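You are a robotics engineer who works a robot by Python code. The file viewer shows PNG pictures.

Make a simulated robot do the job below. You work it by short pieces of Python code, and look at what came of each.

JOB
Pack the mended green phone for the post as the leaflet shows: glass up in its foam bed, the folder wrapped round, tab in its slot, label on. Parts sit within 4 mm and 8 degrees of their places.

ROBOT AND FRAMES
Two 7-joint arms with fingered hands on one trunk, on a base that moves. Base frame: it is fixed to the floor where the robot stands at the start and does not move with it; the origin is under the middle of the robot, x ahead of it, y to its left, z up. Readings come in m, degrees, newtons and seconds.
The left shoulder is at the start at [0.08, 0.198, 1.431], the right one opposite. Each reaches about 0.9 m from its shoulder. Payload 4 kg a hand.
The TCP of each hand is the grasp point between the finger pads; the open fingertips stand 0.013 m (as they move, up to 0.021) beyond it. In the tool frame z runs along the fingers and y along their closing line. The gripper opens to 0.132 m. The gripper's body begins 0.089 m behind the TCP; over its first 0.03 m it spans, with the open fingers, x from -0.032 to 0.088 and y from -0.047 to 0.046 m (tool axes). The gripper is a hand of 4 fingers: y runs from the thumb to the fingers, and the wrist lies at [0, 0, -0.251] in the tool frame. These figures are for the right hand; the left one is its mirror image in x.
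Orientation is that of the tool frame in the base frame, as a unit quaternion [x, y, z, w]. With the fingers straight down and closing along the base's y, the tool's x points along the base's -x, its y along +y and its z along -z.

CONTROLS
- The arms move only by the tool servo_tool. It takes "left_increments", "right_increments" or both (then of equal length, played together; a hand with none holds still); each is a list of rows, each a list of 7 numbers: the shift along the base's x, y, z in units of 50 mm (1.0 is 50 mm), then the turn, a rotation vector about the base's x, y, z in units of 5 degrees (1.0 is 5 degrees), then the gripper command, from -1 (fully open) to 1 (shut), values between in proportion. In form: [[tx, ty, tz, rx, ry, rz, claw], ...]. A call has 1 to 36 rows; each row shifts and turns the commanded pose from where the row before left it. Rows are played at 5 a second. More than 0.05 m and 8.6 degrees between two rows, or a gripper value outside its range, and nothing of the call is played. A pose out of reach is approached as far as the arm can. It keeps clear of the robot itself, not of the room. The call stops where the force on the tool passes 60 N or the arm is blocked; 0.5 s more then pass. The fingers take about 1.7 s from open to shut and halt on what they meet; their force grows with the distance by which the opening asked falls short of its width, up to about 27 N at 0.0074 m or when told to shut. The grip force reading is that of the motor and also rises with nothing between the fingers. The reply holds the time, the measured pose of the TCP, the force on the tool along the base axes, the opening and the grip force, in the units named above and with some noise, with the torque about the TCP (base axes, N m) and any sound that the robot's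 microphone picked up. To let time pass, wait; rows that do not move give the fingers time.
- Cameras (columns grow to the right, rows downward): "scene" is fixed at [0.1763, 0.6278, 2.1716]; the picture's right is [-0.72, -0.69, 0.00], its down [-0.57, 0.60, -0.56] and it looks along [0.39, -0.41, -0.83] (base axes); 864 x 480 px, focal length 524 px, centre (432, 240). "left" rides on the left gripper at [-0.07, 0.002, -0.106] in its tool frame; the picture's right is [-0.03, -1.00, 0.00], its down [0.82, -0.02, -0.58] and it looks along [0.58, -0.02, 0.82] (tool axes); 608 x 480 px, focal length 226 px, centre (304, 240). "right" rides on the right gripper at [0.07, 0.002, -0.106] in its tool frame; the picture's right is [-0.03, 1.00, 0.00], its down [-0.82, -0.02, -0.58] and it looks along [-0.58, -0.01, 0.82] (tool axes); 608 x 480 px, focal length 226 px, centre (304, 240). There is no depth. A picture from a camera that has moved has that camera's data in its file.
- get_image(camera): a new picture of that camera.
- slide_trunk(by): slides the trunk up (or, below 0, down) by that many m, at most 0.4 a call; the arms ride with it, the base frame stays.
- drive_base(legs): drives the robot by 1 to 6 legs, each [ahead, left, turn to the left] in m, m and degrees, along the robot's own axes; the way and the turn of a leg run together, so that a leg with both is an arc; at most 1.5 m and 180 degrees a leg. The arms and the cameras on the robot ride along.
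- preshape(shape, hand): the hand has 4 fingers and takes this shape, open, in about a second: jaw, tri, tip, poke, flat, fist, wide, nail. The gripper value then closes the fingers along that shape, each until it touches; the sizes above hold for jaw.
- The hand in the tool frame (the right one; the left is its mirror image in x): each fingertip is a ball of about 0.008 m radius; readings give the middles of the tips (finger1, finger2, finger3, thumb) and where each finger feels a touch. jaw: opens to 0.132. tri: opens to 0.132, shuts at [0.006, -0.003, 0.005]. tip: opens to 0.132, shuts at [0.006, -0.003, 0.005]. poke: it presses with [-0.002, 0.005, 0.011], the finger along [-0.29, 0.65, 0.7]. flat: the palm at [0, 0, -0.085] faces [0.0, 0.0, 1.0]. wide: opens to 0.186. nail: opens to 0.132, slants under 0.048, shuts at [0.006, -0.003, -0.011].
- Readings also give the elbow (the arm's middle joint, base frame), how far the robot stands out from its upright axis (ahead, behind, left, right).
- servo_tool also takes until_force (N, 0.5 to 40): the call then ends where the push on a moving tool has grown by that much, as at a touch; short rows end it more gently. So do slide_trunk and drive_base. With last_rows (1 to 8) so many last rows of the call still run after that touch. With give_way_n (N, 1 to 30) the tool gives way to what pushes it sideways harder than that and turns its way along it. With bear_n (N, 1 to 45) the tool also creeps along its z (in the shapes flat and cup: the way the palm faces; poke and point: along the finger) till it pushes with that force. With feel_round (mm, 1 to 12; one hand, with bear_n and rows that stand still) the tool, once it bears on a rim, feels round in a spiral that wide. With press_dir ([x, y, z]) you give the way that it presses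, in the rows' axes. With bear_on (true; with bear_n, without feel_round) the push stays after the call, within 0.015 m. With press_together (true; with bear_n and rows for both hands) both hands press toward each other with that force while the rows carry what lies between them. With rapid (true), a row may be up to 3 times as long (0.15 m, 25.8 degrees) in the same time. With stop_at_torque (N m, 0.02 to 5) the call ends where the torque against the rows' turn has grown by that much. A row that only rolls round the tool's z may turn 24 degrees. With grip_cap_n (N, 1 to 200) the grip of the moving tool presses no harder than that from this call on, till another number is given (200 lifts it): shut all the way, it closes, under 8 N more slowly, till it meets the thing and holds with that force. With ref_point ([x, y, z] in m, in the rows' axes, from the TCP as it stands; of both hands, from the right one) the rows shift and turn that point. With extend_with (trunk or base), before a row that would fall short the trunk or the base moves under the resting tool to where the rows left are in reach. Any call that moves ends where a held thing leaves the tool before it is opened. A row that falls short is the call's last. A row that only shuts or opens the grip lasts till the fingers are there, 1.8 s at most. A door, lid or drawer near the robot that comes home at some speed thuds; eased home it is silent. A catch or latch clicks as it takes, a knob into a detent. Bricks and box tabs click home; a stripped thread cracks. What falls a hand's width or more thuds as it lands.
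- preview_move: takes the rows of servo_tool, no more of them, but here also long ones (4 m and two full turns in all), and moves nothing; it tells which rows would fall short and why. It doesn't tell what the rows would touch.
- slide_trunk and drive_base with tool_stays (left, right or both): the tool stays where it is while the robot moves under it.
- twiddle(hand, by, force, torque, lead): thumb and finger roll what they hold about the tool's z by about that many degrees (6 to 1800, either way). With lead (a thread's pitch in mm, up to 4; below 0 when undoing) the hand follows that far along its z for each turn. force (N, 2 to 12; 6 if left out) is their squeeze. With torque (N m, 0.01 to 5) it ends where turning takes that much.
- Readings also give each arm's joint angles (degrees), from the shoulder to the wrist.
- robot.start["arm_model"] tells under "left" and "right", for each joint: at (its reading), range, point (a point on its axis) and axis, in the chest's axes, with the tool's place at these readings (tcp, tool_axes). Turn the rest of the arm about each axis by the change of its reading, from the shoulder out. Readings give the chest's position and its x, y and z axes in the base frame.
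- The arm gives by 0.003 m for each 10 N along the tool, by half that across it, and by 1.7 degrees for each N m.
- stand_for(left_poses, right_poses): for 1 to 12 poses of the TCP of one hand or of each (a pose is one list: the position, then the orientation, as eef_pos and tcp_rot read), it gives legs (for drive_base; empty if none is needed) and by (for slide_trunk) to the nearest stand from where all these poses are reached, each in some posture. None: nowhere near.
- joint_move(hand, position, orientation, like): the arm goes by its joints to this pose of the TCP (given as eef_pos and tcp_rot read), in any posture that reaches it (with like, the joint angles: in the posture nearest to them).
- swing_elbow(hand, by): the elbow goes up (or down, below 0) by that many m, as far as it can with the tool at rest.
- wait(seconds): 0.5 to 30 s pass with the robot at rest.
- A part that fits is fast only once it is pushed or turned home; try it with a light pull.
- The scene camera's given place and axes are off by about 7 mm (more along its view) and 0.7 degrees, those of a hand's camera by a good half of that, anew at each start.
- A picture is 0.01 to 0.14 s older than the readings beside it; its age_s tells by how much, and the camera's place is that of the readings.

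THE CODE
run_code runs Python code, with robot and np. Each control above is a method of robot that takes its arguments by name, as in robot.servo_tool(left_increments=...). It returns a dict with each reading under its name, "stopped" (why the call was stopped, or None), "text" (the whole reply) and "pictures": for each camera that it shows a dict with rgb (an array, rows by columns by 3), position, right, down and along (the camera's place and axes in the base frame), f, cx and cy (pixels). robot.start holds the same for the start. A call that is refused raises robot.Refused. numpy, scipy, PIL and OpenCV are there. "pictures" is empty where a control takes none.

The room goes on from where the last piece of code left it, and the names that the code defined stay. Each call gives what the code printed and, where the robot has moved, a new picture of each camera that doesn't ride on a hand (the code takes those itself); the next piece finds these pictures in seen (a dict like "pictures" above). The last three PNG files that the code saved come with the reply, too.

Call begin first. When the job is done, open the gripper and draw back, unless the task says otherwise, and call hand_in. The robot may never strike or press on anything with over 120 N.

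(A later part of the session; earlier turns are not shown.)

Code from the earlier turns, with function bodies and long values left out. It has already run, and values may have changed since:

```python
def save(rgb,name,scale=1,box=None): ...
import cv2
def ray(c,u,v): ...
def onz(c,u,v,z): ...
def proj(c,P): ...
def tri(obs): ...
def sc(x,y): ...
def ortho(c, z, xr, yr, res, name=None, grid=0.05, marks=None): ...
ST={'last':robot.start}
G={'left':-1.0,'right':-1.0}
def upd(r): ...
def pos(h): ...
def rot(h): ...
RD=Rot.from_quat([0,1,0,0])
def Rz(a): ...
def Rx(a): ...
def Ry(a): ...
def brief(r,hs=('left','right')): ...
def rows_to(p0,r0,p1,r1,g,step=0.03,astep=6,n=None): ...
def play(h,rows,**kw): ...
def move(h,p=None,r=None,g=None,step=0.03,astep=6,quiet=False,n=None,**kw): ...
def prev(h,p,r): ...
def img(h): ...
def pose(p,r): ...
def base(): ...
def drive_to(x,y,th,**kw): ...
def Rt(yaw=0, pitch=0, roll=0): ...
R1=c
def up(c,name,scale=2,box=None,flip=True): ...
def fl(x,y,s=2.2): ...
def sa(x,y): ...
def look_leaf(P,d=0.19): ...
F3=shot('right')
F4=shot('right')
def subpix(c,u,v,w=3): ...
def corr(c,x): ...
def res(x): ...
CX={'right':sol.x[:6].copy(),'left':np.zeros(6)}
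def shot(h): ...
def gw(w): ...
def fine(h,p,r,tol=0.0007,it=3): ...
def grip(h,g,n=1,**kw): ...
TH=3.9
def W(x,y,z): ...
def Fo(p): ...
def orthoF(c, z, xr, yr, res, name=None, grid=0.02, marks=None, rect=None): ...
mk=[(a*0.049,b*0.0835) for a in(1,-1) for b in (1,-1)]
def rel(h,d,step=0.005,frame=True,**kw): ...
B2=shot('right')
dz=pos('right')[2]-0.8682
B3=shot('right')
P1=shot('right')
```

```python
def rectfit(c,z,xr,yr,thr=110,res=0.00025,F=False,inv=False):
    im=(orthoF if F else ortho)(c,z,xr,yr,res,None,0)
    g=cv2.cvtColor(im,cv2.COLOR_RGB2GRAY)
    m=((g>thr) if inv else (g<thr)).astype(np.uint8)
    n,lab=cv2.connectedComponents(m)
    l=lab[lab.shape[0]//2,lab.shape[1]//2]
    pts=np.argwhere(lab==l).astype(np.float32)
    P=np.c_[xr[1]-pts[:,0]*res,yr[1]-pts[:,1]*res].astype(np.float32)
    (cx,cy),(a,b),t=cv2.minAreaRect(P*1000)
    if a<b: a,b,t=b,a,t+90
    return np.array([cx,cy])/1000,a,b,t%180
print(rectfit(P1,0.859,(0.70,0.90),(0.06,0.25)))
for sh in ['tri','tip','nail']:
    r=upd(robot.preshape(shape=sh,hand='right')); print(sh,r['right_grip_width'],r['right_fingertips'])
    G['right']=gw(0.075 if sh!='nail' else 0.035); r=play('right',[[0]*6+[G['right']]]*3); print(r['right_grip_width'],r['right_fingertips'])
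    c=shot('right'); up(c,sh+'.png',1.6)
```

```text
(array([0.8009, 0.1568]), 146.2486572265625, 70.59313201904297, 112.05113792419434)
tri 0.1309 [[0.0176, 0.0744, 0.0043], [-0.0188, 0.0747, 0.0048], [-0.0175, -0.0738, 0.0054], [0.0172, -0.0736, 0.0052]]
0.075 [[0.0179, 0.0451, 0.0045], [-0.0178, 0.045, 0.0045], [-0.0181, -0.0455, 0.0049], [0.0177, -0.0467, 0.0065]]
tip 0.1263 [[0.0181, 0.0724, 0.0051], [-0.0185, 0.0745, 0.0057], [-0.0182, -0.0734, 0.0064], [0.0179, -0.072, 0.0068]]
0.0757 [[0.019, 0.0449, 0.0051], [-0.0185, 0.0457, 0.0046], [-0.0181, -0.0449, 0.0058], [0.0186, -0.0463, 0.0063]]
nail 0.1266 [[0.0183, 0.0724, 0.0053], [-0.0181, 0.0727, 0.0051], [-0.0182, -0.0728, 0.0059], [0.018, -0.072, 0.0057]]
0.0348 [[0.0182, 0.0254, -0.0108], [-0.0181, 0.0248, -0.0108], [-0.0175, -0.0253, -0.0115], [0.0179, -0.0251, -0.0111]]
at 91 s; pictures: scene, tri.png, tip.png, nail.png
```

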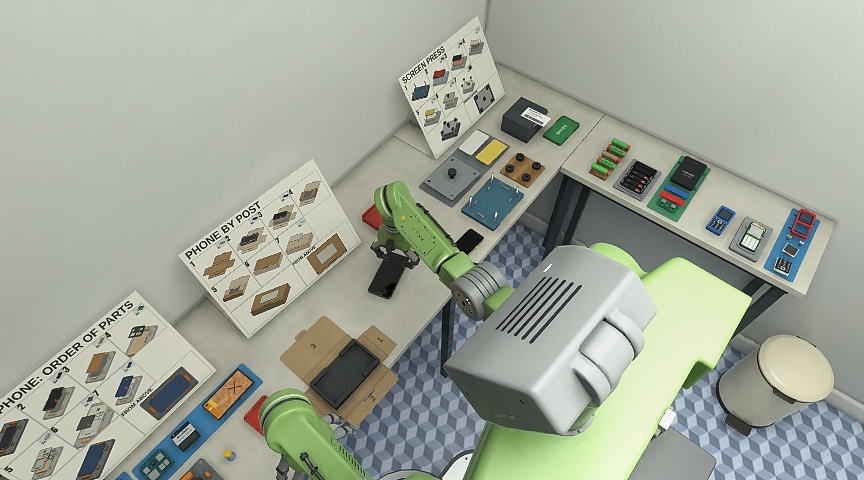

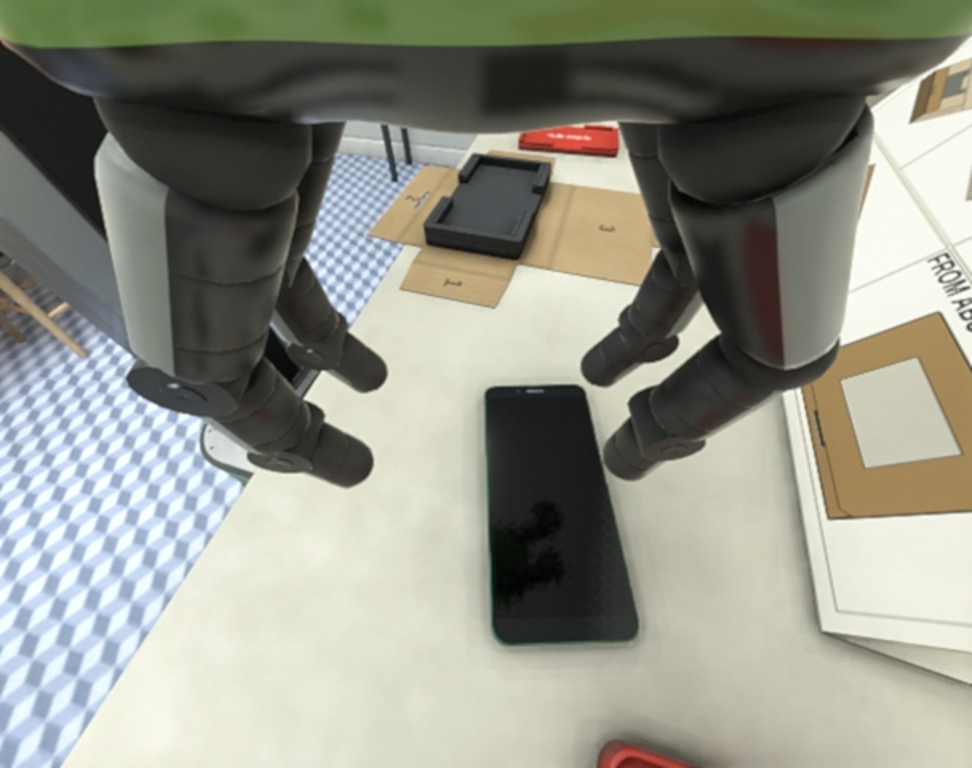

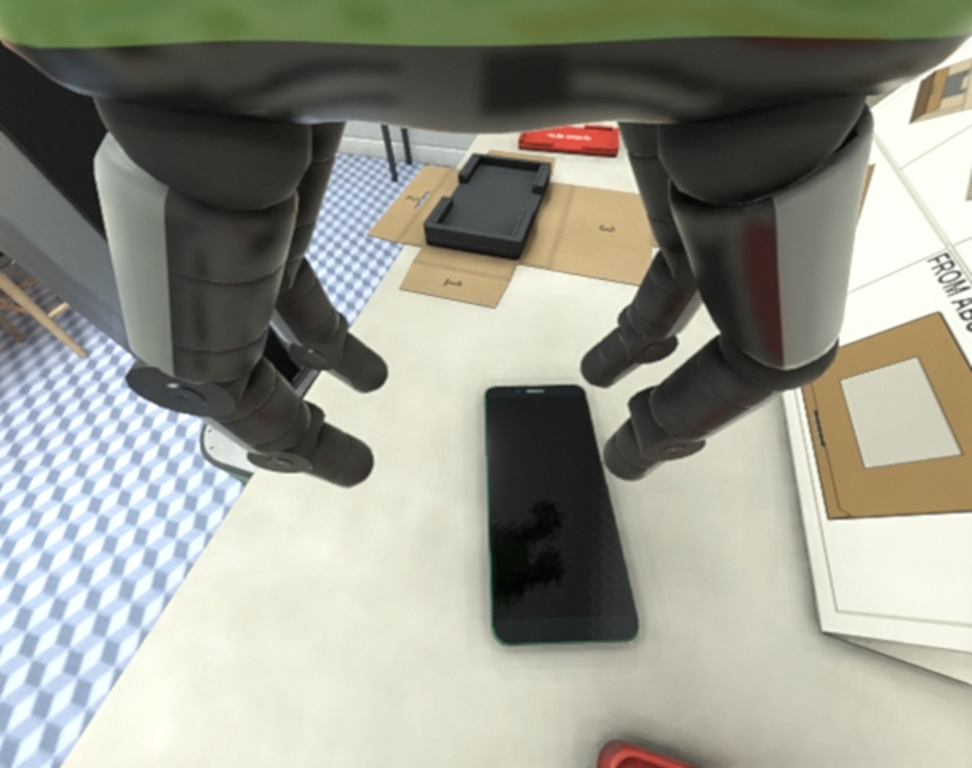

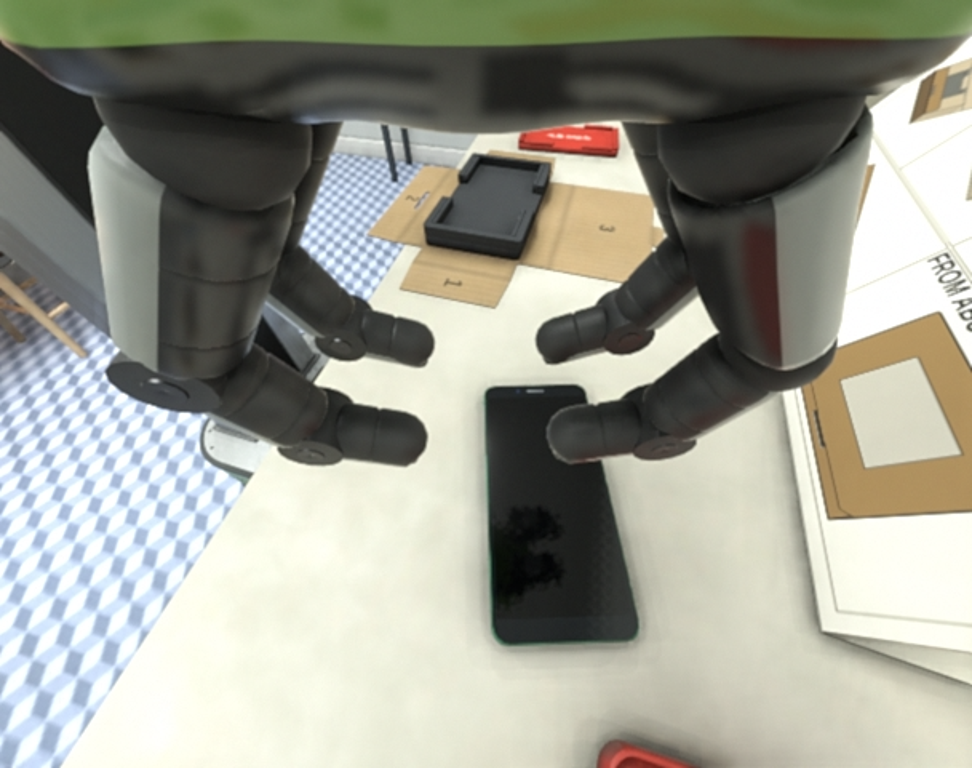

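```python
def cR(c): return corr(c,CX['right'])
sp=proj(P1,[0.7752,0.2203,0.859])
print(tri([(cR(F3),*fl(1290,604)),(cR(R1),*fl(948,877)),(cR(F4),*fl(1094,1035)),(P1,*sp)]))
r=upd(robot.preshape(shape='jaw',hand='right')); G['right']=gw(0.09)
pc=np.array([0.8009,0.1568]); ry=Rz(111.7)*RD
move('right',[pc[0],pc[1],0.89],ry,step=0.015)
upd(robot.wait(seconds=0.5))
P2=shot('right'); ortho(P2,0.859,(0.70,0.91),(0.03,0.28),0.00025,'c.png',0.02);
print(rectfit(P2,0.859,(0.70,0.90),(0.06,0.25)))
up(P2,'a.png',2)
```

```text
(array([0.7758, 0.2192, 0.8614]), [1.0, 0.4, 1.3, 0.6])
right [0.8    0.1568 0.8919] rpy [  0.2  -0.3 111.6] F [0.1, 0.2, 0.2] w 0.0894 gf 0.0
  > right joints allow a turn about the tool's z of: [230.0, -120.0]
(array([0.8008, 0.1559]), 146.96536254882812, 71.93090057373047, 112.98874092102051)
at 94 s; pictures: scene, c.png, a.png
```

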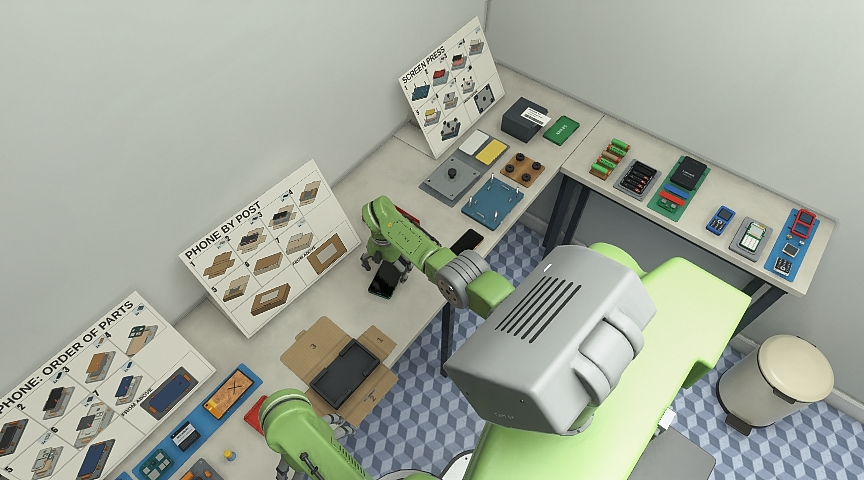

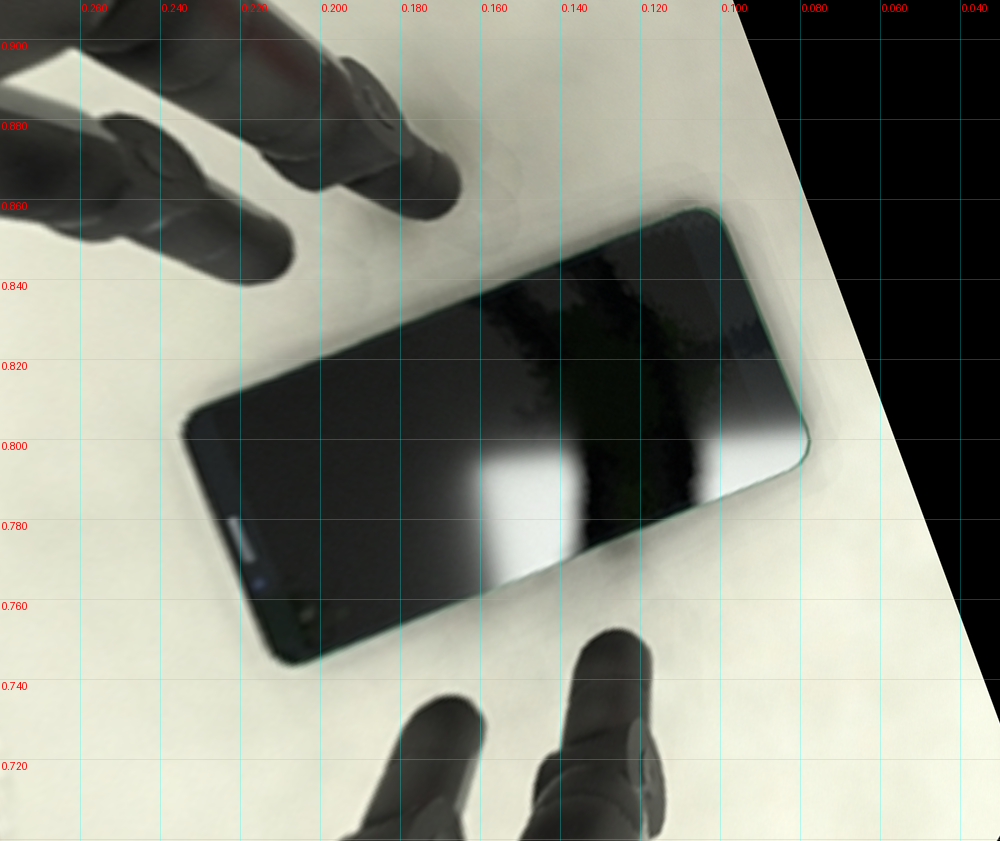

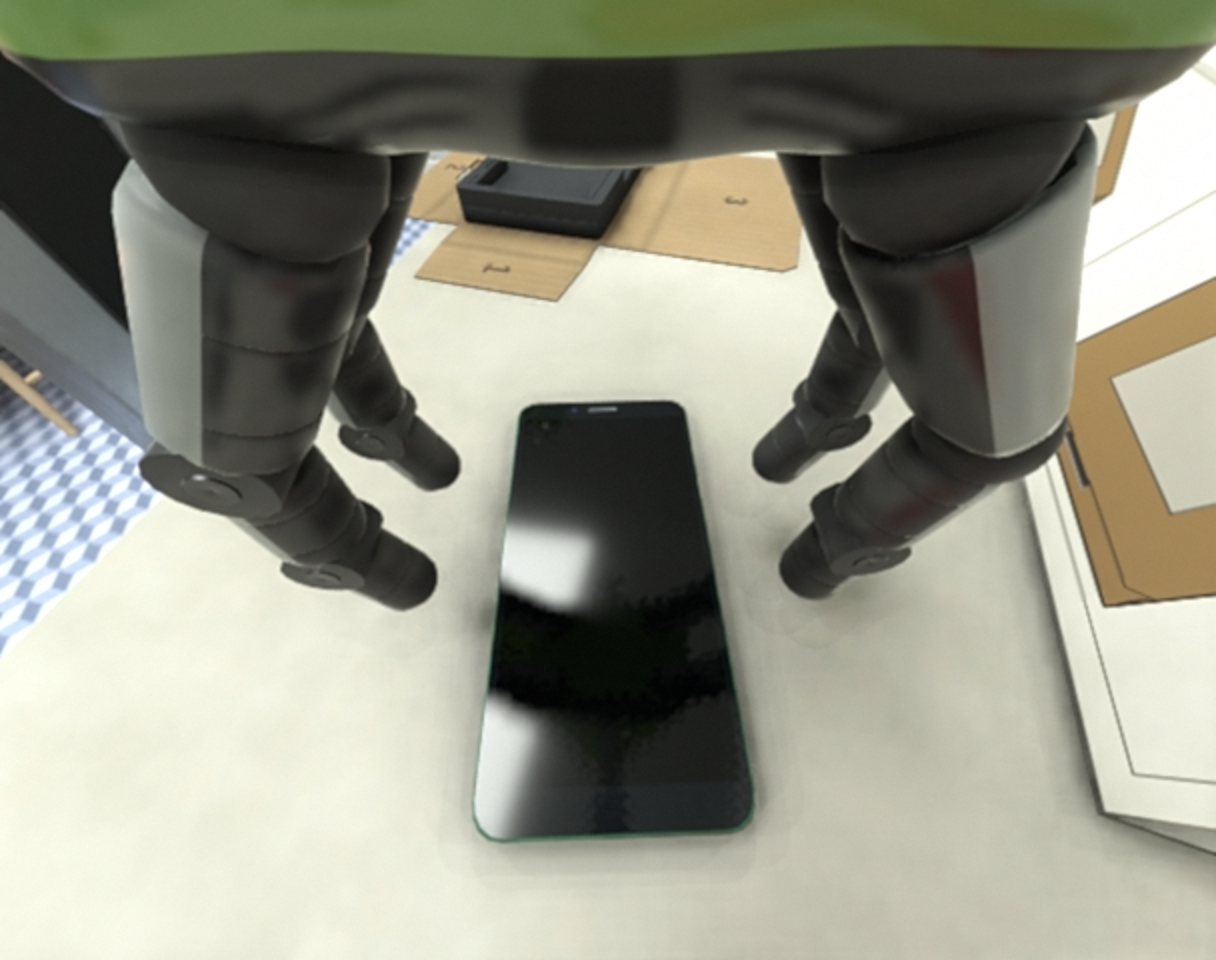

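```python
G['right']=gw(0.082)
r=play('right',[[0]*6+[G['right']]]*2)
rel('right',[0,0,-0.02],step=0.007);
r=rel('right',[0,0,-0.014],step=0.001,until_force=3);
r=upd(robot.wait(seconds=0.5)); brief(r,('right',)); print(r['right_fingertips'],r.get('right_touch'))
```

```text
right Fo [ 0.1166 -0.2918  0.8692] F [0.1, -0.4, -1.1] 
right Fo [ 0.1161 -0.2916  0.865 ] F [0.0, -0.2, 1.5] stopped in row 9 (right hand): the force on the tool changed by as much as was asked; the commanded pose now lies on the row's line, as far along as the tool got
right [0.8004 0.1561 0.8649] rpy [  0.1  -0.2 111.8] F [-0.1, 0.9, 0.7] w 0.0821 gf 0.0
[[0.0176, 0.0488, 0.0047], [-0.018, 0.0481, 0.0051], [-0.018, -0.0491, 0.0051], [0.0188, -0.0489, 0.0055]] None
at 99 s; pictures: scene
```

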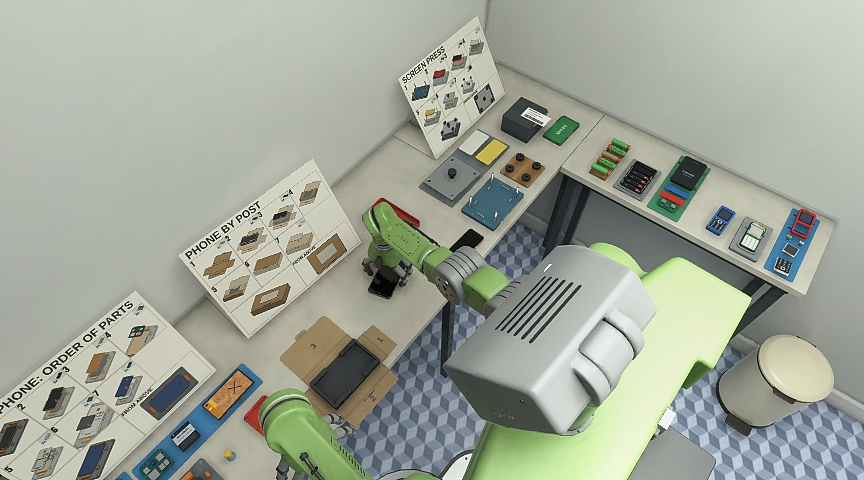

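```python
rel('right',[0,0,-0.0007]);
r=grip('right',1,6,grip_cap_n=12); print(r['right_fingertips'],r.get('right_touch'))
r=rel('right',[0,0,0.008],step=0.002);
r=upd(robot.wait(seconds=0.7)); brief(r,('right',)); print(r['right_fingertips'],r.get('right_touch'))
c=shot('right'); up(c,'a.png',2)
```

```text
right Fo [ 0.1158 -0.2915  0.8649] F [0.1, -0.6, 2.6] 
right [0.8008 0.1571 0.8649] rpy [  0.2  -0.3 111.6] F [-0.6, 0.2, 2.5] w 0.0655 gf 12.0
  > right joints allow a turn about the tool's z of: [220.0, -120.0]
[[0.0173, 0.0396, 0.0052], [-0.018, 0.0402, 0.0049], [-0.0177, -0.0405, 0.0049], [0.0178, -0.0405, 0.0049]] [[0.0192, 0.0359, 0.0067], [-0.0183, 0.0345, 0.0069], [-0.0185, -0.0356, 0.0062], [0.0175, -0.0359, 0.0051]]
right Fo [ 0.1176 -0.2914  0.871 ] F [0.3, 1.1, -2.0] 
right [0.8021 0.1564 0.871 ] rpy [  0.1  -0.2 111.6] F [-0.2, -0.8, -1.3] w 0.0654 gf 11.8
[[0.0173, 0.0396, 0.0052], [-0.018, 0.0402, 0.0049], [-0.0177, -0.0405, 0.0049], [0.0178, -0.0405, 0.0049]] [[0.0185, 0.0351, 0.0059], [-0.018, 0.0353, 0.006], [-0.0182, -0.0356, 0.0063], [0.0176, -0.0365, 0.0067]]
at 103 s; pictures: scene, a.png
```

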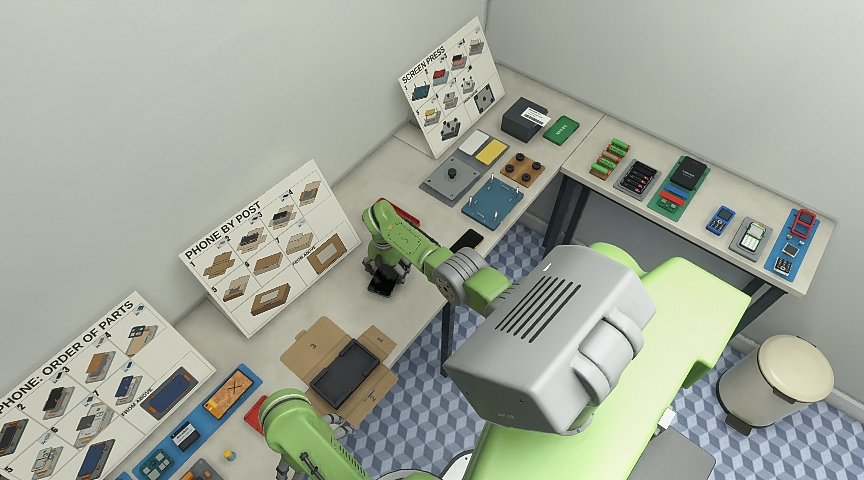

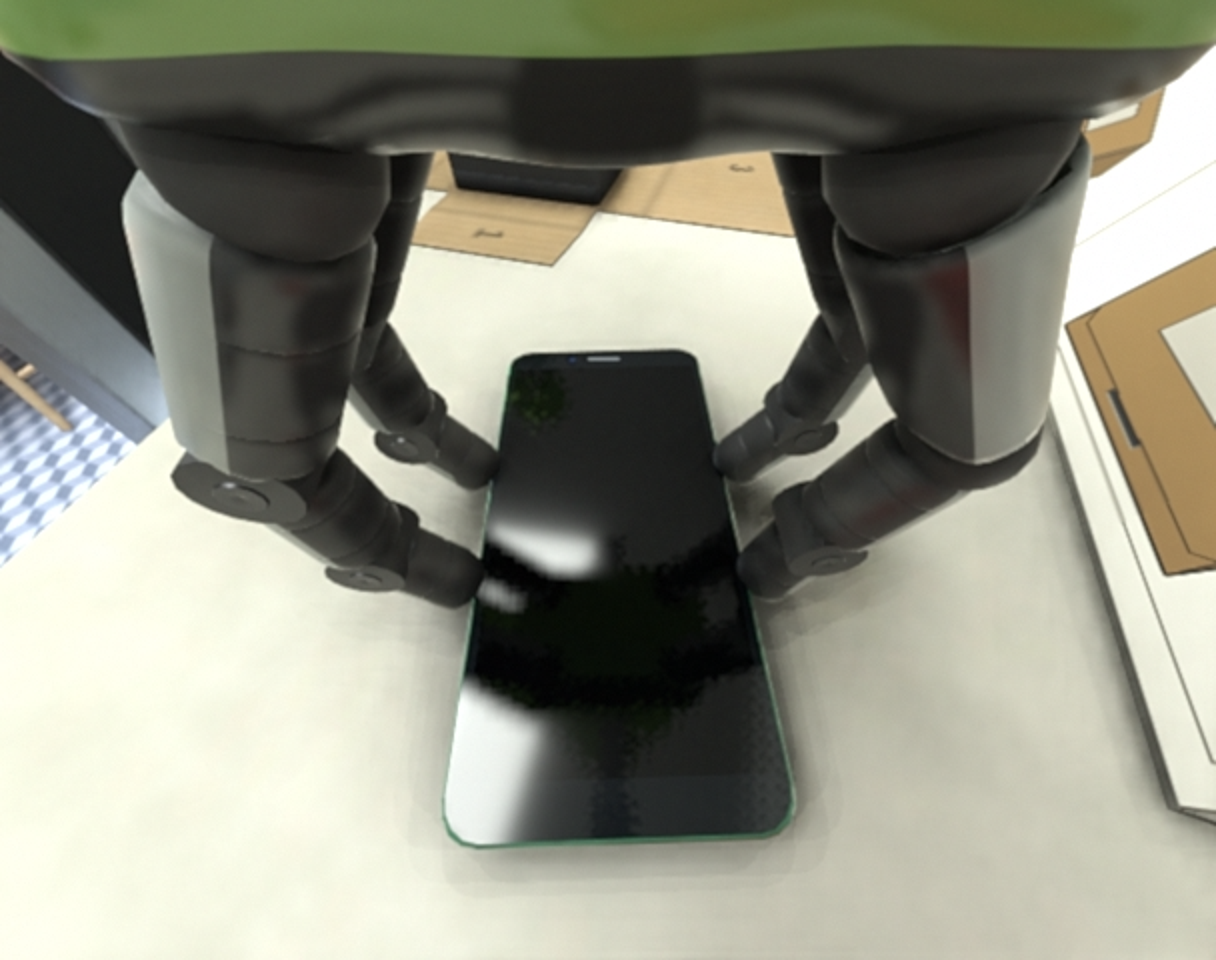

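```python
rel('right',[0,0,0.028],step=0.004);
r=upd(robot.wait(seconds=0.5)); brief(r,('right',))
rp=Rz(TH+90)*RD
move('right',W(0.0015,-0.001,0.899),rp,step=0.01,astep=2)
move('right',W(0.0015,-0.001,0.892),rp,step=0.003,astep=2)
r=upd(robot.wait(seconds=0.7)); print(Fo(pos('right')),r['right_force'],r.get('right_touch'))
P3=shot('right')
orthoF(P3,pos('right')[2]-0.0048,(-0.08,0.08),(-0.13,0.11),0.0002,'a.png',marks=mk)
orthoF(P3,0.874,(-0.08,0.08),(-0.13,0.11),0.0002,'b.png',marks=mk);
```

```text
right Fo [ 0.1173 -0.2907  0.8996] F [-0.5, 0.0, -2.0] 
right [0.8019 0.1569 0.8996] rpy [  0.1  -0.2 111.6] F [1.1, -1.0, -1.8] w 0.0654 gf 12.6
right [0.6676 0.4362 0.9017] rpy [-0.  -0.2 94. ] F [0.2, 0.1, -0.4] w 0.022 gf 0.1
STOPPED: stopped in row 32 (right hand): the held thing left the tool; the commanded pose is now the measured one
  > right joints allow a turn about the tool's z of: [190.0, -160.0]
  > stopped in row 32 (right hand): the held thing left the tool; the commanded pose is now the measured one
right [0.665  0.4401 0.8928] rpy [-0.1 -0.1 94. ] F [0.5, -0.2, 1.9] w 0.0 gf 12.1
  > right joints allow a turn about the tool's z of: [190.0, -160.0]
[-0.      0.001   0.8927] [-0.4, -0.4, 2.2] None
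at 115 s; pictures: scene, a.png, b.png
```

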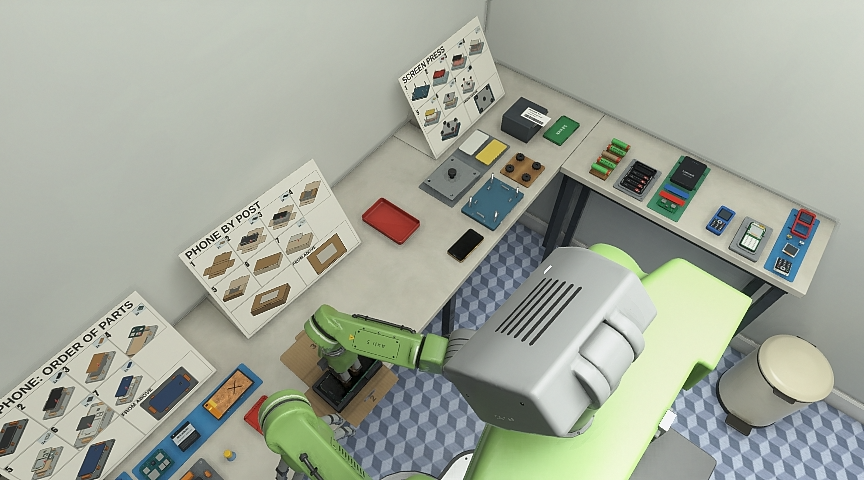

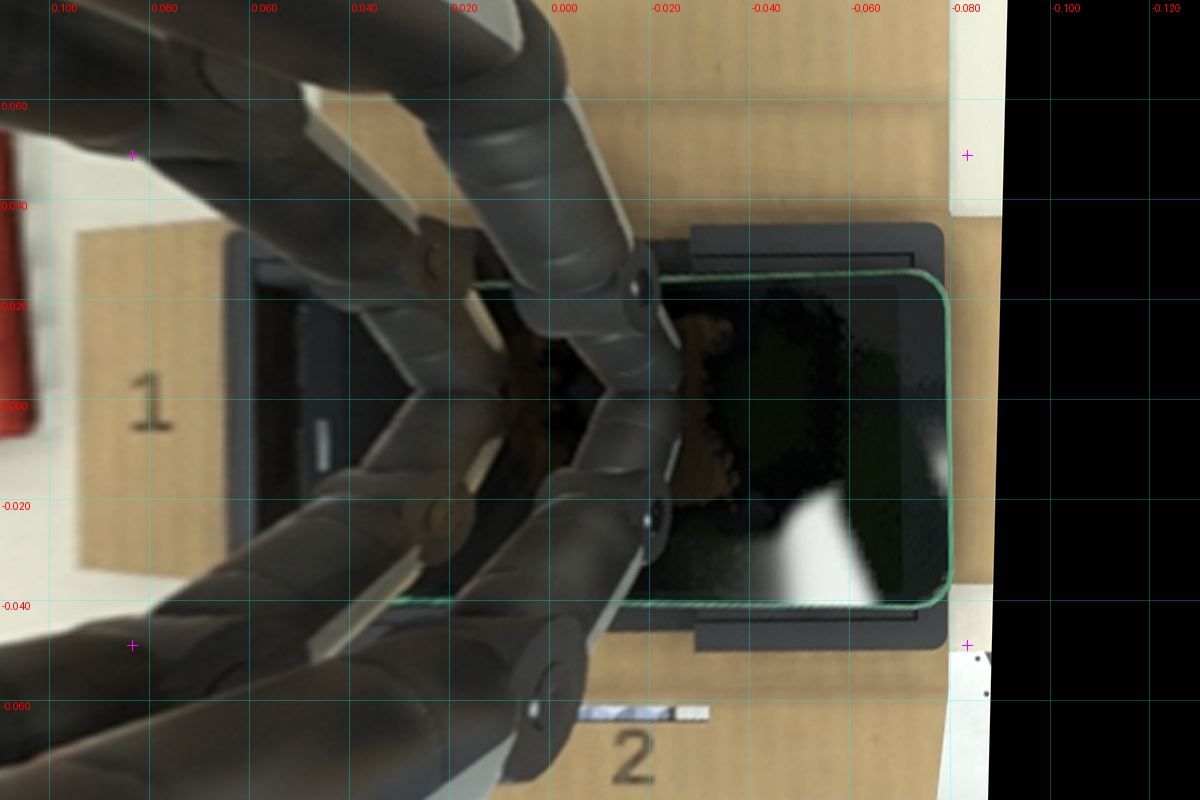

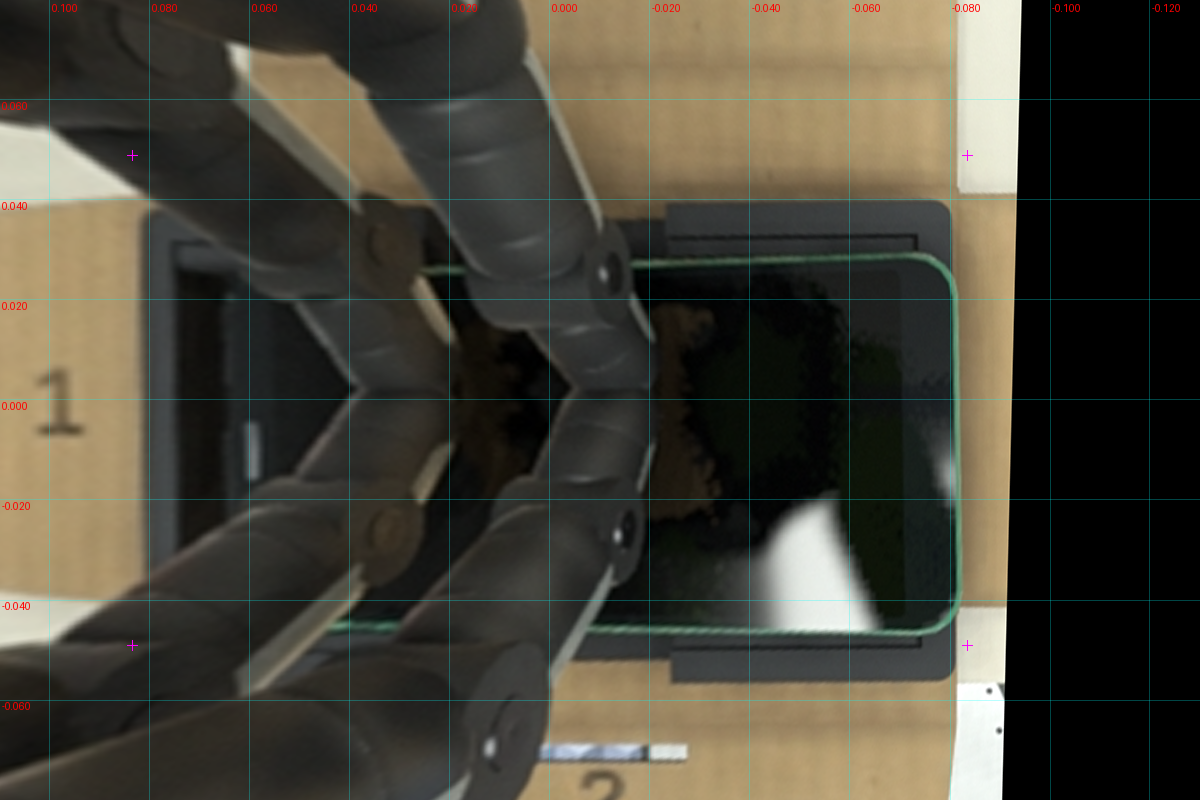

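```python
rel('right',[0,0,0.04],step=0.008);
r=grip('right',-1,2)
upd(robot.wait(seconds=0.5))
P4=shot('right'); up(P4,'a.png',2)
orthoF(P4,0.852,(-0.12,0.12),(-0.16,0.14),0.0003,'b.png',marks=mk)
orthoF(P4,0.874,(-0.08,0.08),(-0.13,0.11),0.0002,'c.png',marks=mk);
```

```text
right Fo [ 0.0012 -0.002   0.933 ] F [-0.3, 0.9, -0.3] 
right [0.6663 0.4371 0.9329] rpy [-0.1 -0.1 94. ] F [-0.4, 0.1, -0.1] w 0.1307 gf 0.1
  > right joints allow a turn about the tool's z of: [190.0, -160.0]
at 119 s; pictures: scene, a.png, b.png, c.png
```

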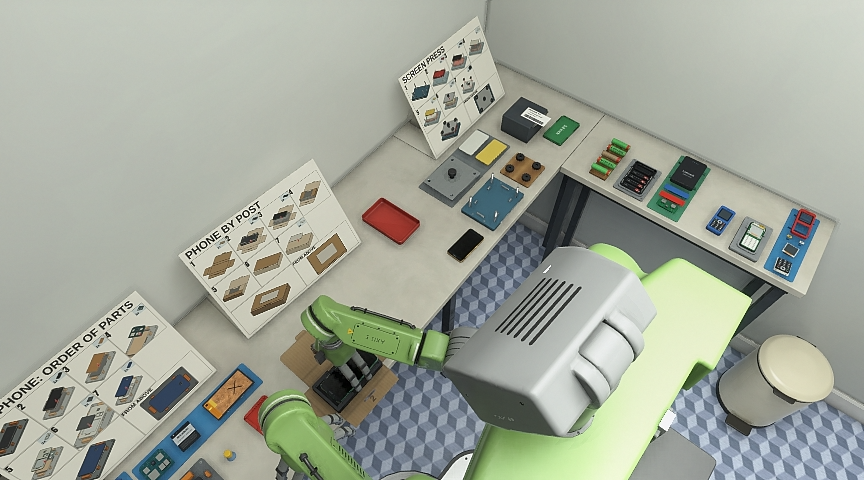

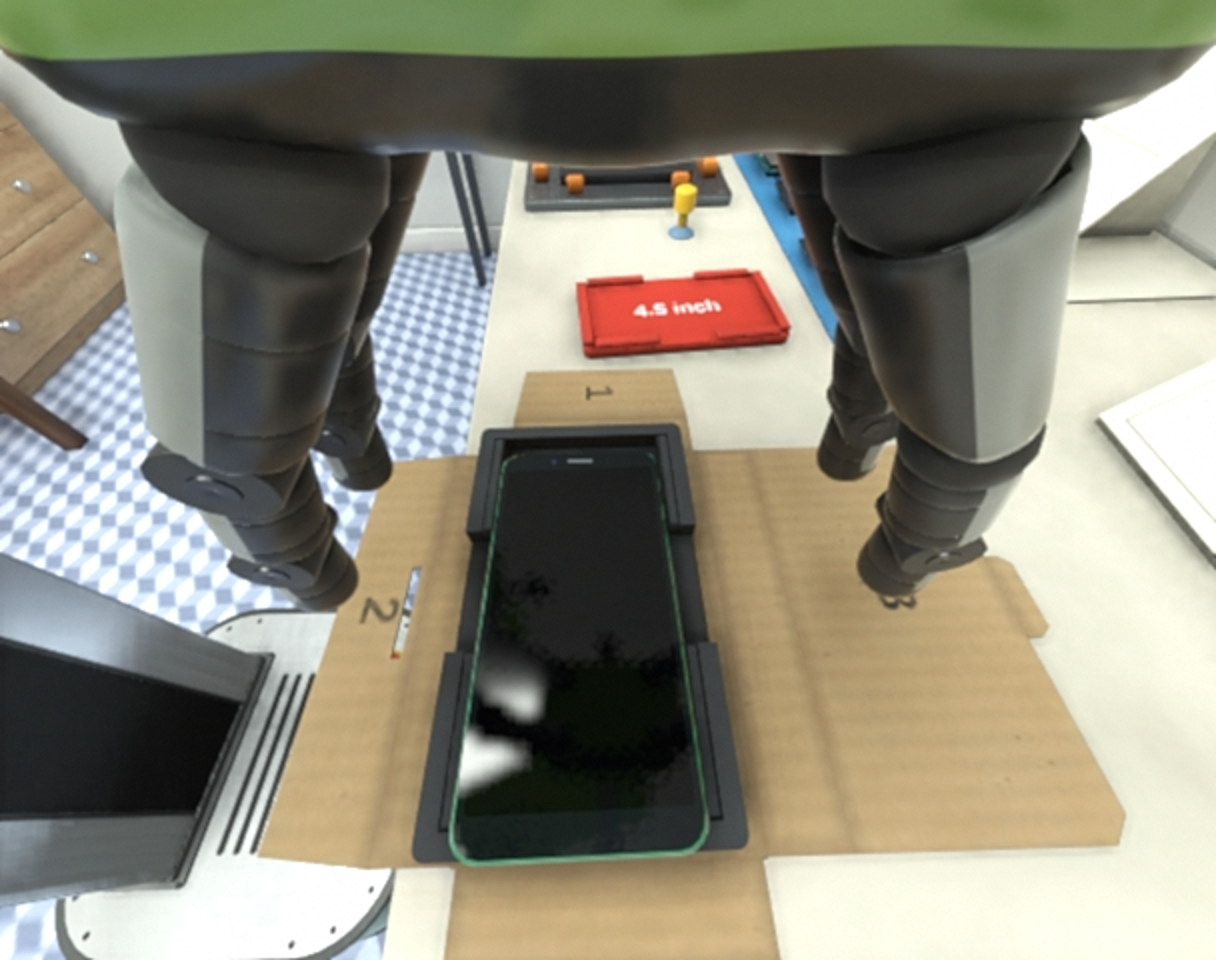

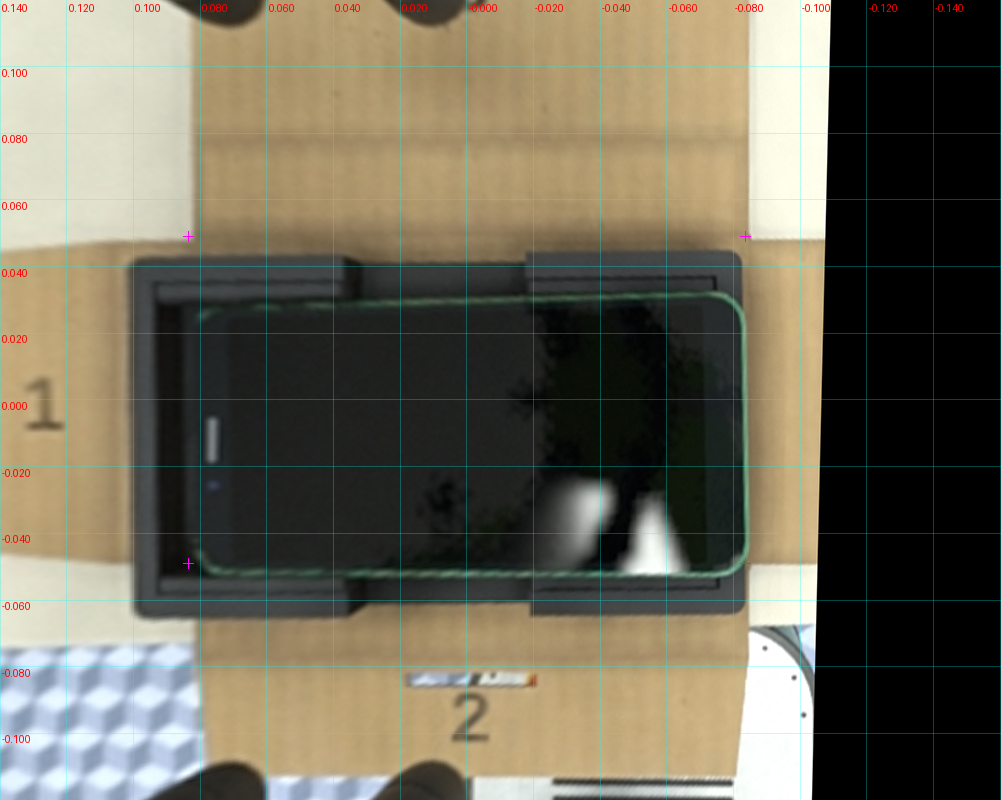

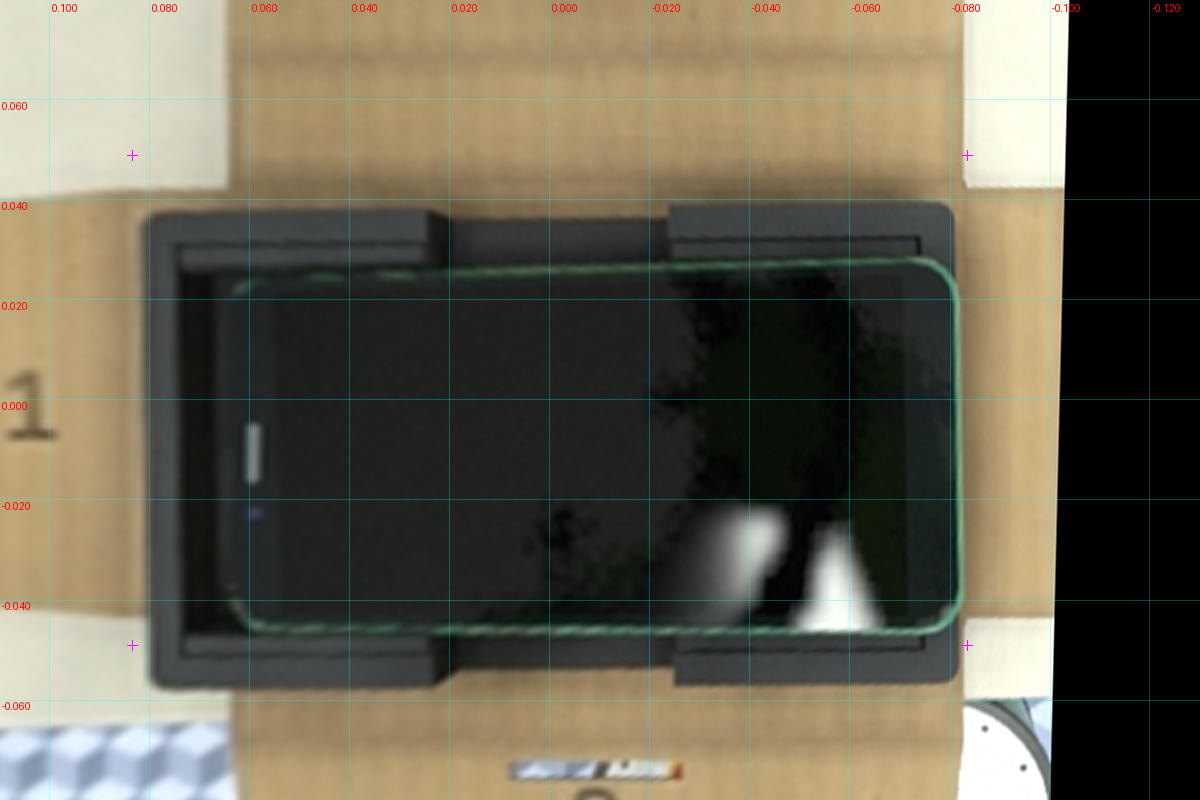

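```python
def tips(h):
    r=ST['last']; return np.array([Fo(pos(h)+rot(h).apply(t)) for t in r[h+'_fingertips']])
move('right',W(-0.009,0,0.94),Rt(0,0,-5),astep=6)
r=upd(robot.preshape(shape='wide',hand='right')); G['right']=-1; print(r['right_grip_width'],r['right_fingertips'])
for w in (0.165,0.153,0.178):
    G['right']=1-2*w/0.186
    r=play('right',[[0]*6+[G['right']]]*3); print(w,r['right_grip_width'],r['right_fingertips'])
print(tips('right'))
c=shot('right'); up(c,'a.png',2)
```

```text
right [0.6571 0.4413 0.939 ] rpy [-5.   0.2  3.4] F [0.6, -0.9, 0.2] w 0.1307 gf 0.1
  > right joints allow a turn about the tool's z of: [110.0, -250.0]
0.1856 [[0.0178, 0.1017, -0.0119], [-0.0172, 0.102, -0.0122], [-0.0186, -0.1012, -0.0118], [0.0187, -0.101, -0.0134]]
0.165 0.1649 [[0.0179, 0.0907, -0.0065], [-0.017, 0.09, -0.0051], [-0.0179, -0.0911, -0.0065], [0.0182, -0.0909, -0.0059]]
0.153 0.1521 [[0.0186, 0.0839, -0.0007], [-0.0179, 0.0832, -0.0008], [-0.0178, -0.083, -0.0012], [0.0182, -0.084, -0.0007]]
0.178 0.1764 [[0.0185, 0.0978, -0.01], [-0.0185, 0.0979, -0.0102], [-0.0187, -0.0981, -0.0104], [0.018, -0.0973, -0.011]]
[[-0.026   0.1011  0.9402]
 [ 0.011   0.1011  0.9402]
 [ 0.0105 -0.0941  0.958 ]
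 [-0.0262 -0.0931  0.9587]]
at 127 s; pictures: scene, a.png
```

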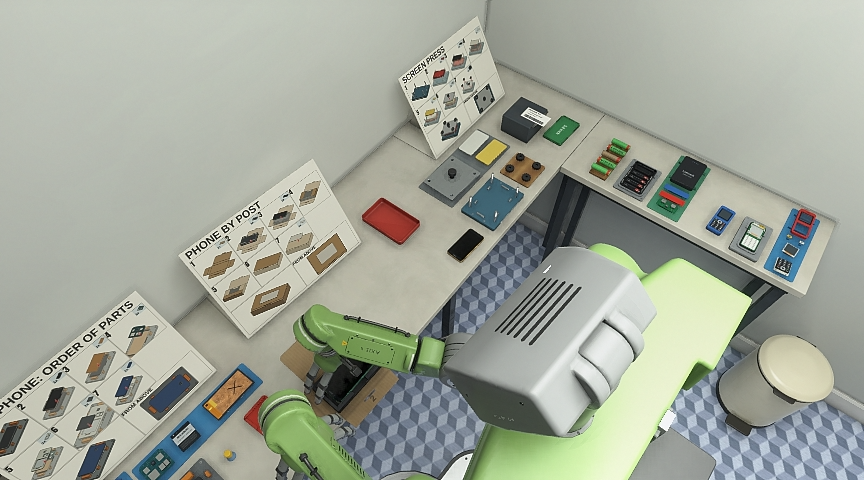

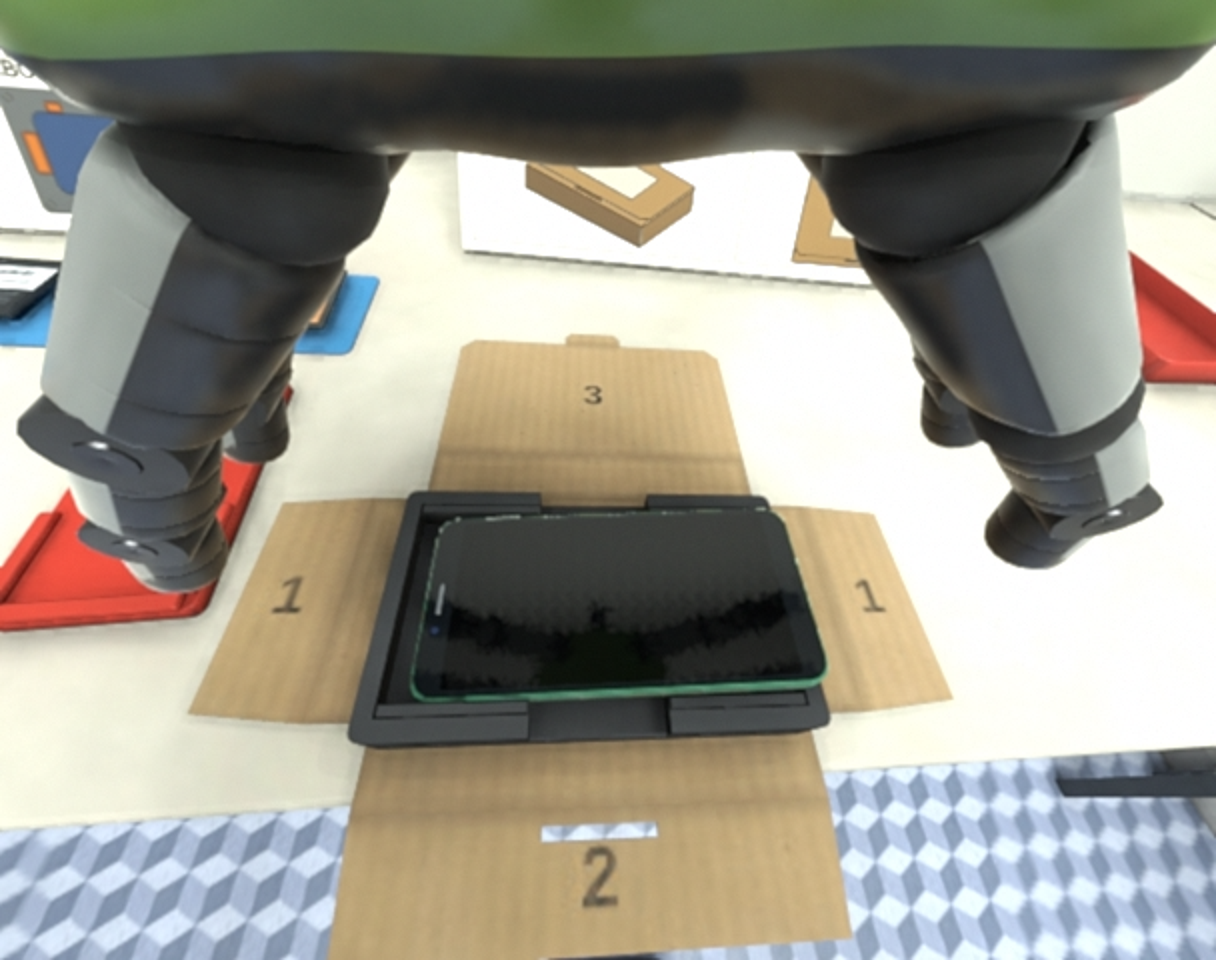

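```python
move('right',W(-0.009,0,0.89),Rt(0.6,0,-5),step=0.012)
fine('right',W(-0.009,0,0.872),Rt(0.6,0,-5),it=2)
print(tips('right'))
for w in (0.166,0.161,0.157):
    G['right']=1-2*w/0.186
    r=play('right',[[0]*6+[G['right']]]*3,grip_cap_n=6); print(w,r['right_grip_width'],r['right_grip_force'],r['right_force'],r.get('right_touch'))
print(tips('right'))
c=shot('right'); up(c,'a.png',2)
```

```text
right [0.6559 0.4373 0.8897] rpy [-4.8 -0.   4.7] F [-0.2, 0.1, -0.4] w 0.1764 gf 0.0
  > right joints allow a turn about the tool's z of: [100.0, -260.0]
right [0.6562 0.438  0.8725] rpy [-5.   0.2  4.2] F [0.8, -0.6, -0.4] w 0.1764 gf 0.0
  > right joints allow a turn about the tool's z of: [90.0, -260.0]
[[-0.0279  0.0978  0.8739]
 [ 0.0091  0.0981  0.874 ]
 [ 0.0105 -0.0971  0.8914]
 [-0.0262 -0.0965  0.8921]]
0.166 0.1678 0.1 [1.0, 0.3, -0.1] None
0.161 0.1612 0.1 [-0.3, 0.6, -0.1] None
0.157 0.1587 0.1 [0.1, -0.7, 0.7] None
[[-0.0274  0.0852  0.8671]
 [ 0.009   0.0844  0.8677]
 [ 0.0097 -0.0867  0.8826]
 [-0.0265 -0.087   0.8833]]
at 134 s; pictures: scene, a.png
```

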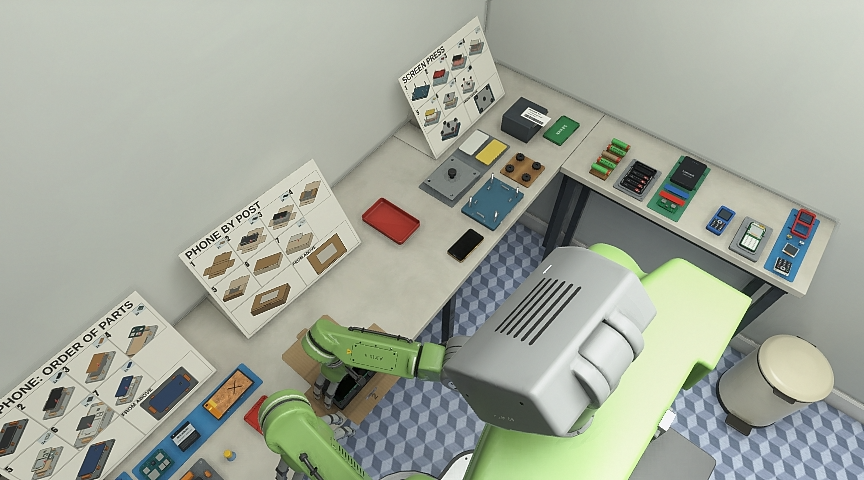

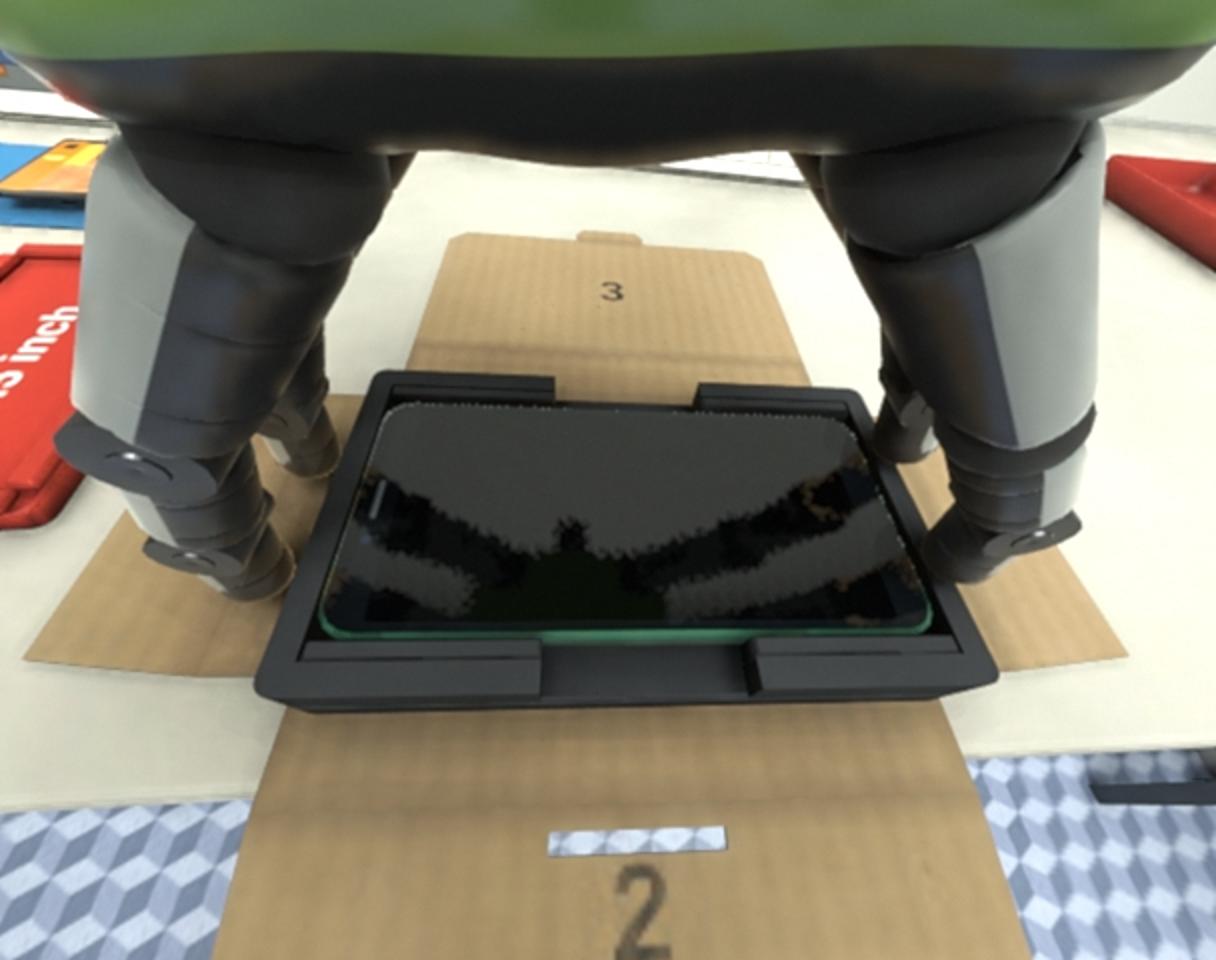

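```python
G['right']=1-2*0.178/0.186
r=play('right',[[0]*6+[G['right']]]*3)
move('right',W(0.03,0,0.93),Rt(0,0,0),step=0.012)
upd(robot.wait(seconds=0.5))
C1=shot('right'); up(C1,'a.png',2)
orthoF(C1,0.852,(-0.08,0.08),(-0.12,0.12),0.0002,'b.png',marks=mk)
orthoF(C1,0.874,(-0.08,0.08),(-0.12,0.12),0.0002,'c.png',marks=mk);
```

```text
right [0.6935 0.4421 0.9307] rpy [-0.1  0.1  3.9] F [0.2, 0.5, -0.8] w 0.1774 gf 0.0
  > right joints allow a turn about the tool's z of: [100.0, -250.0]
at 137 s; pictures: scene, a.png, b.png, c.png
```

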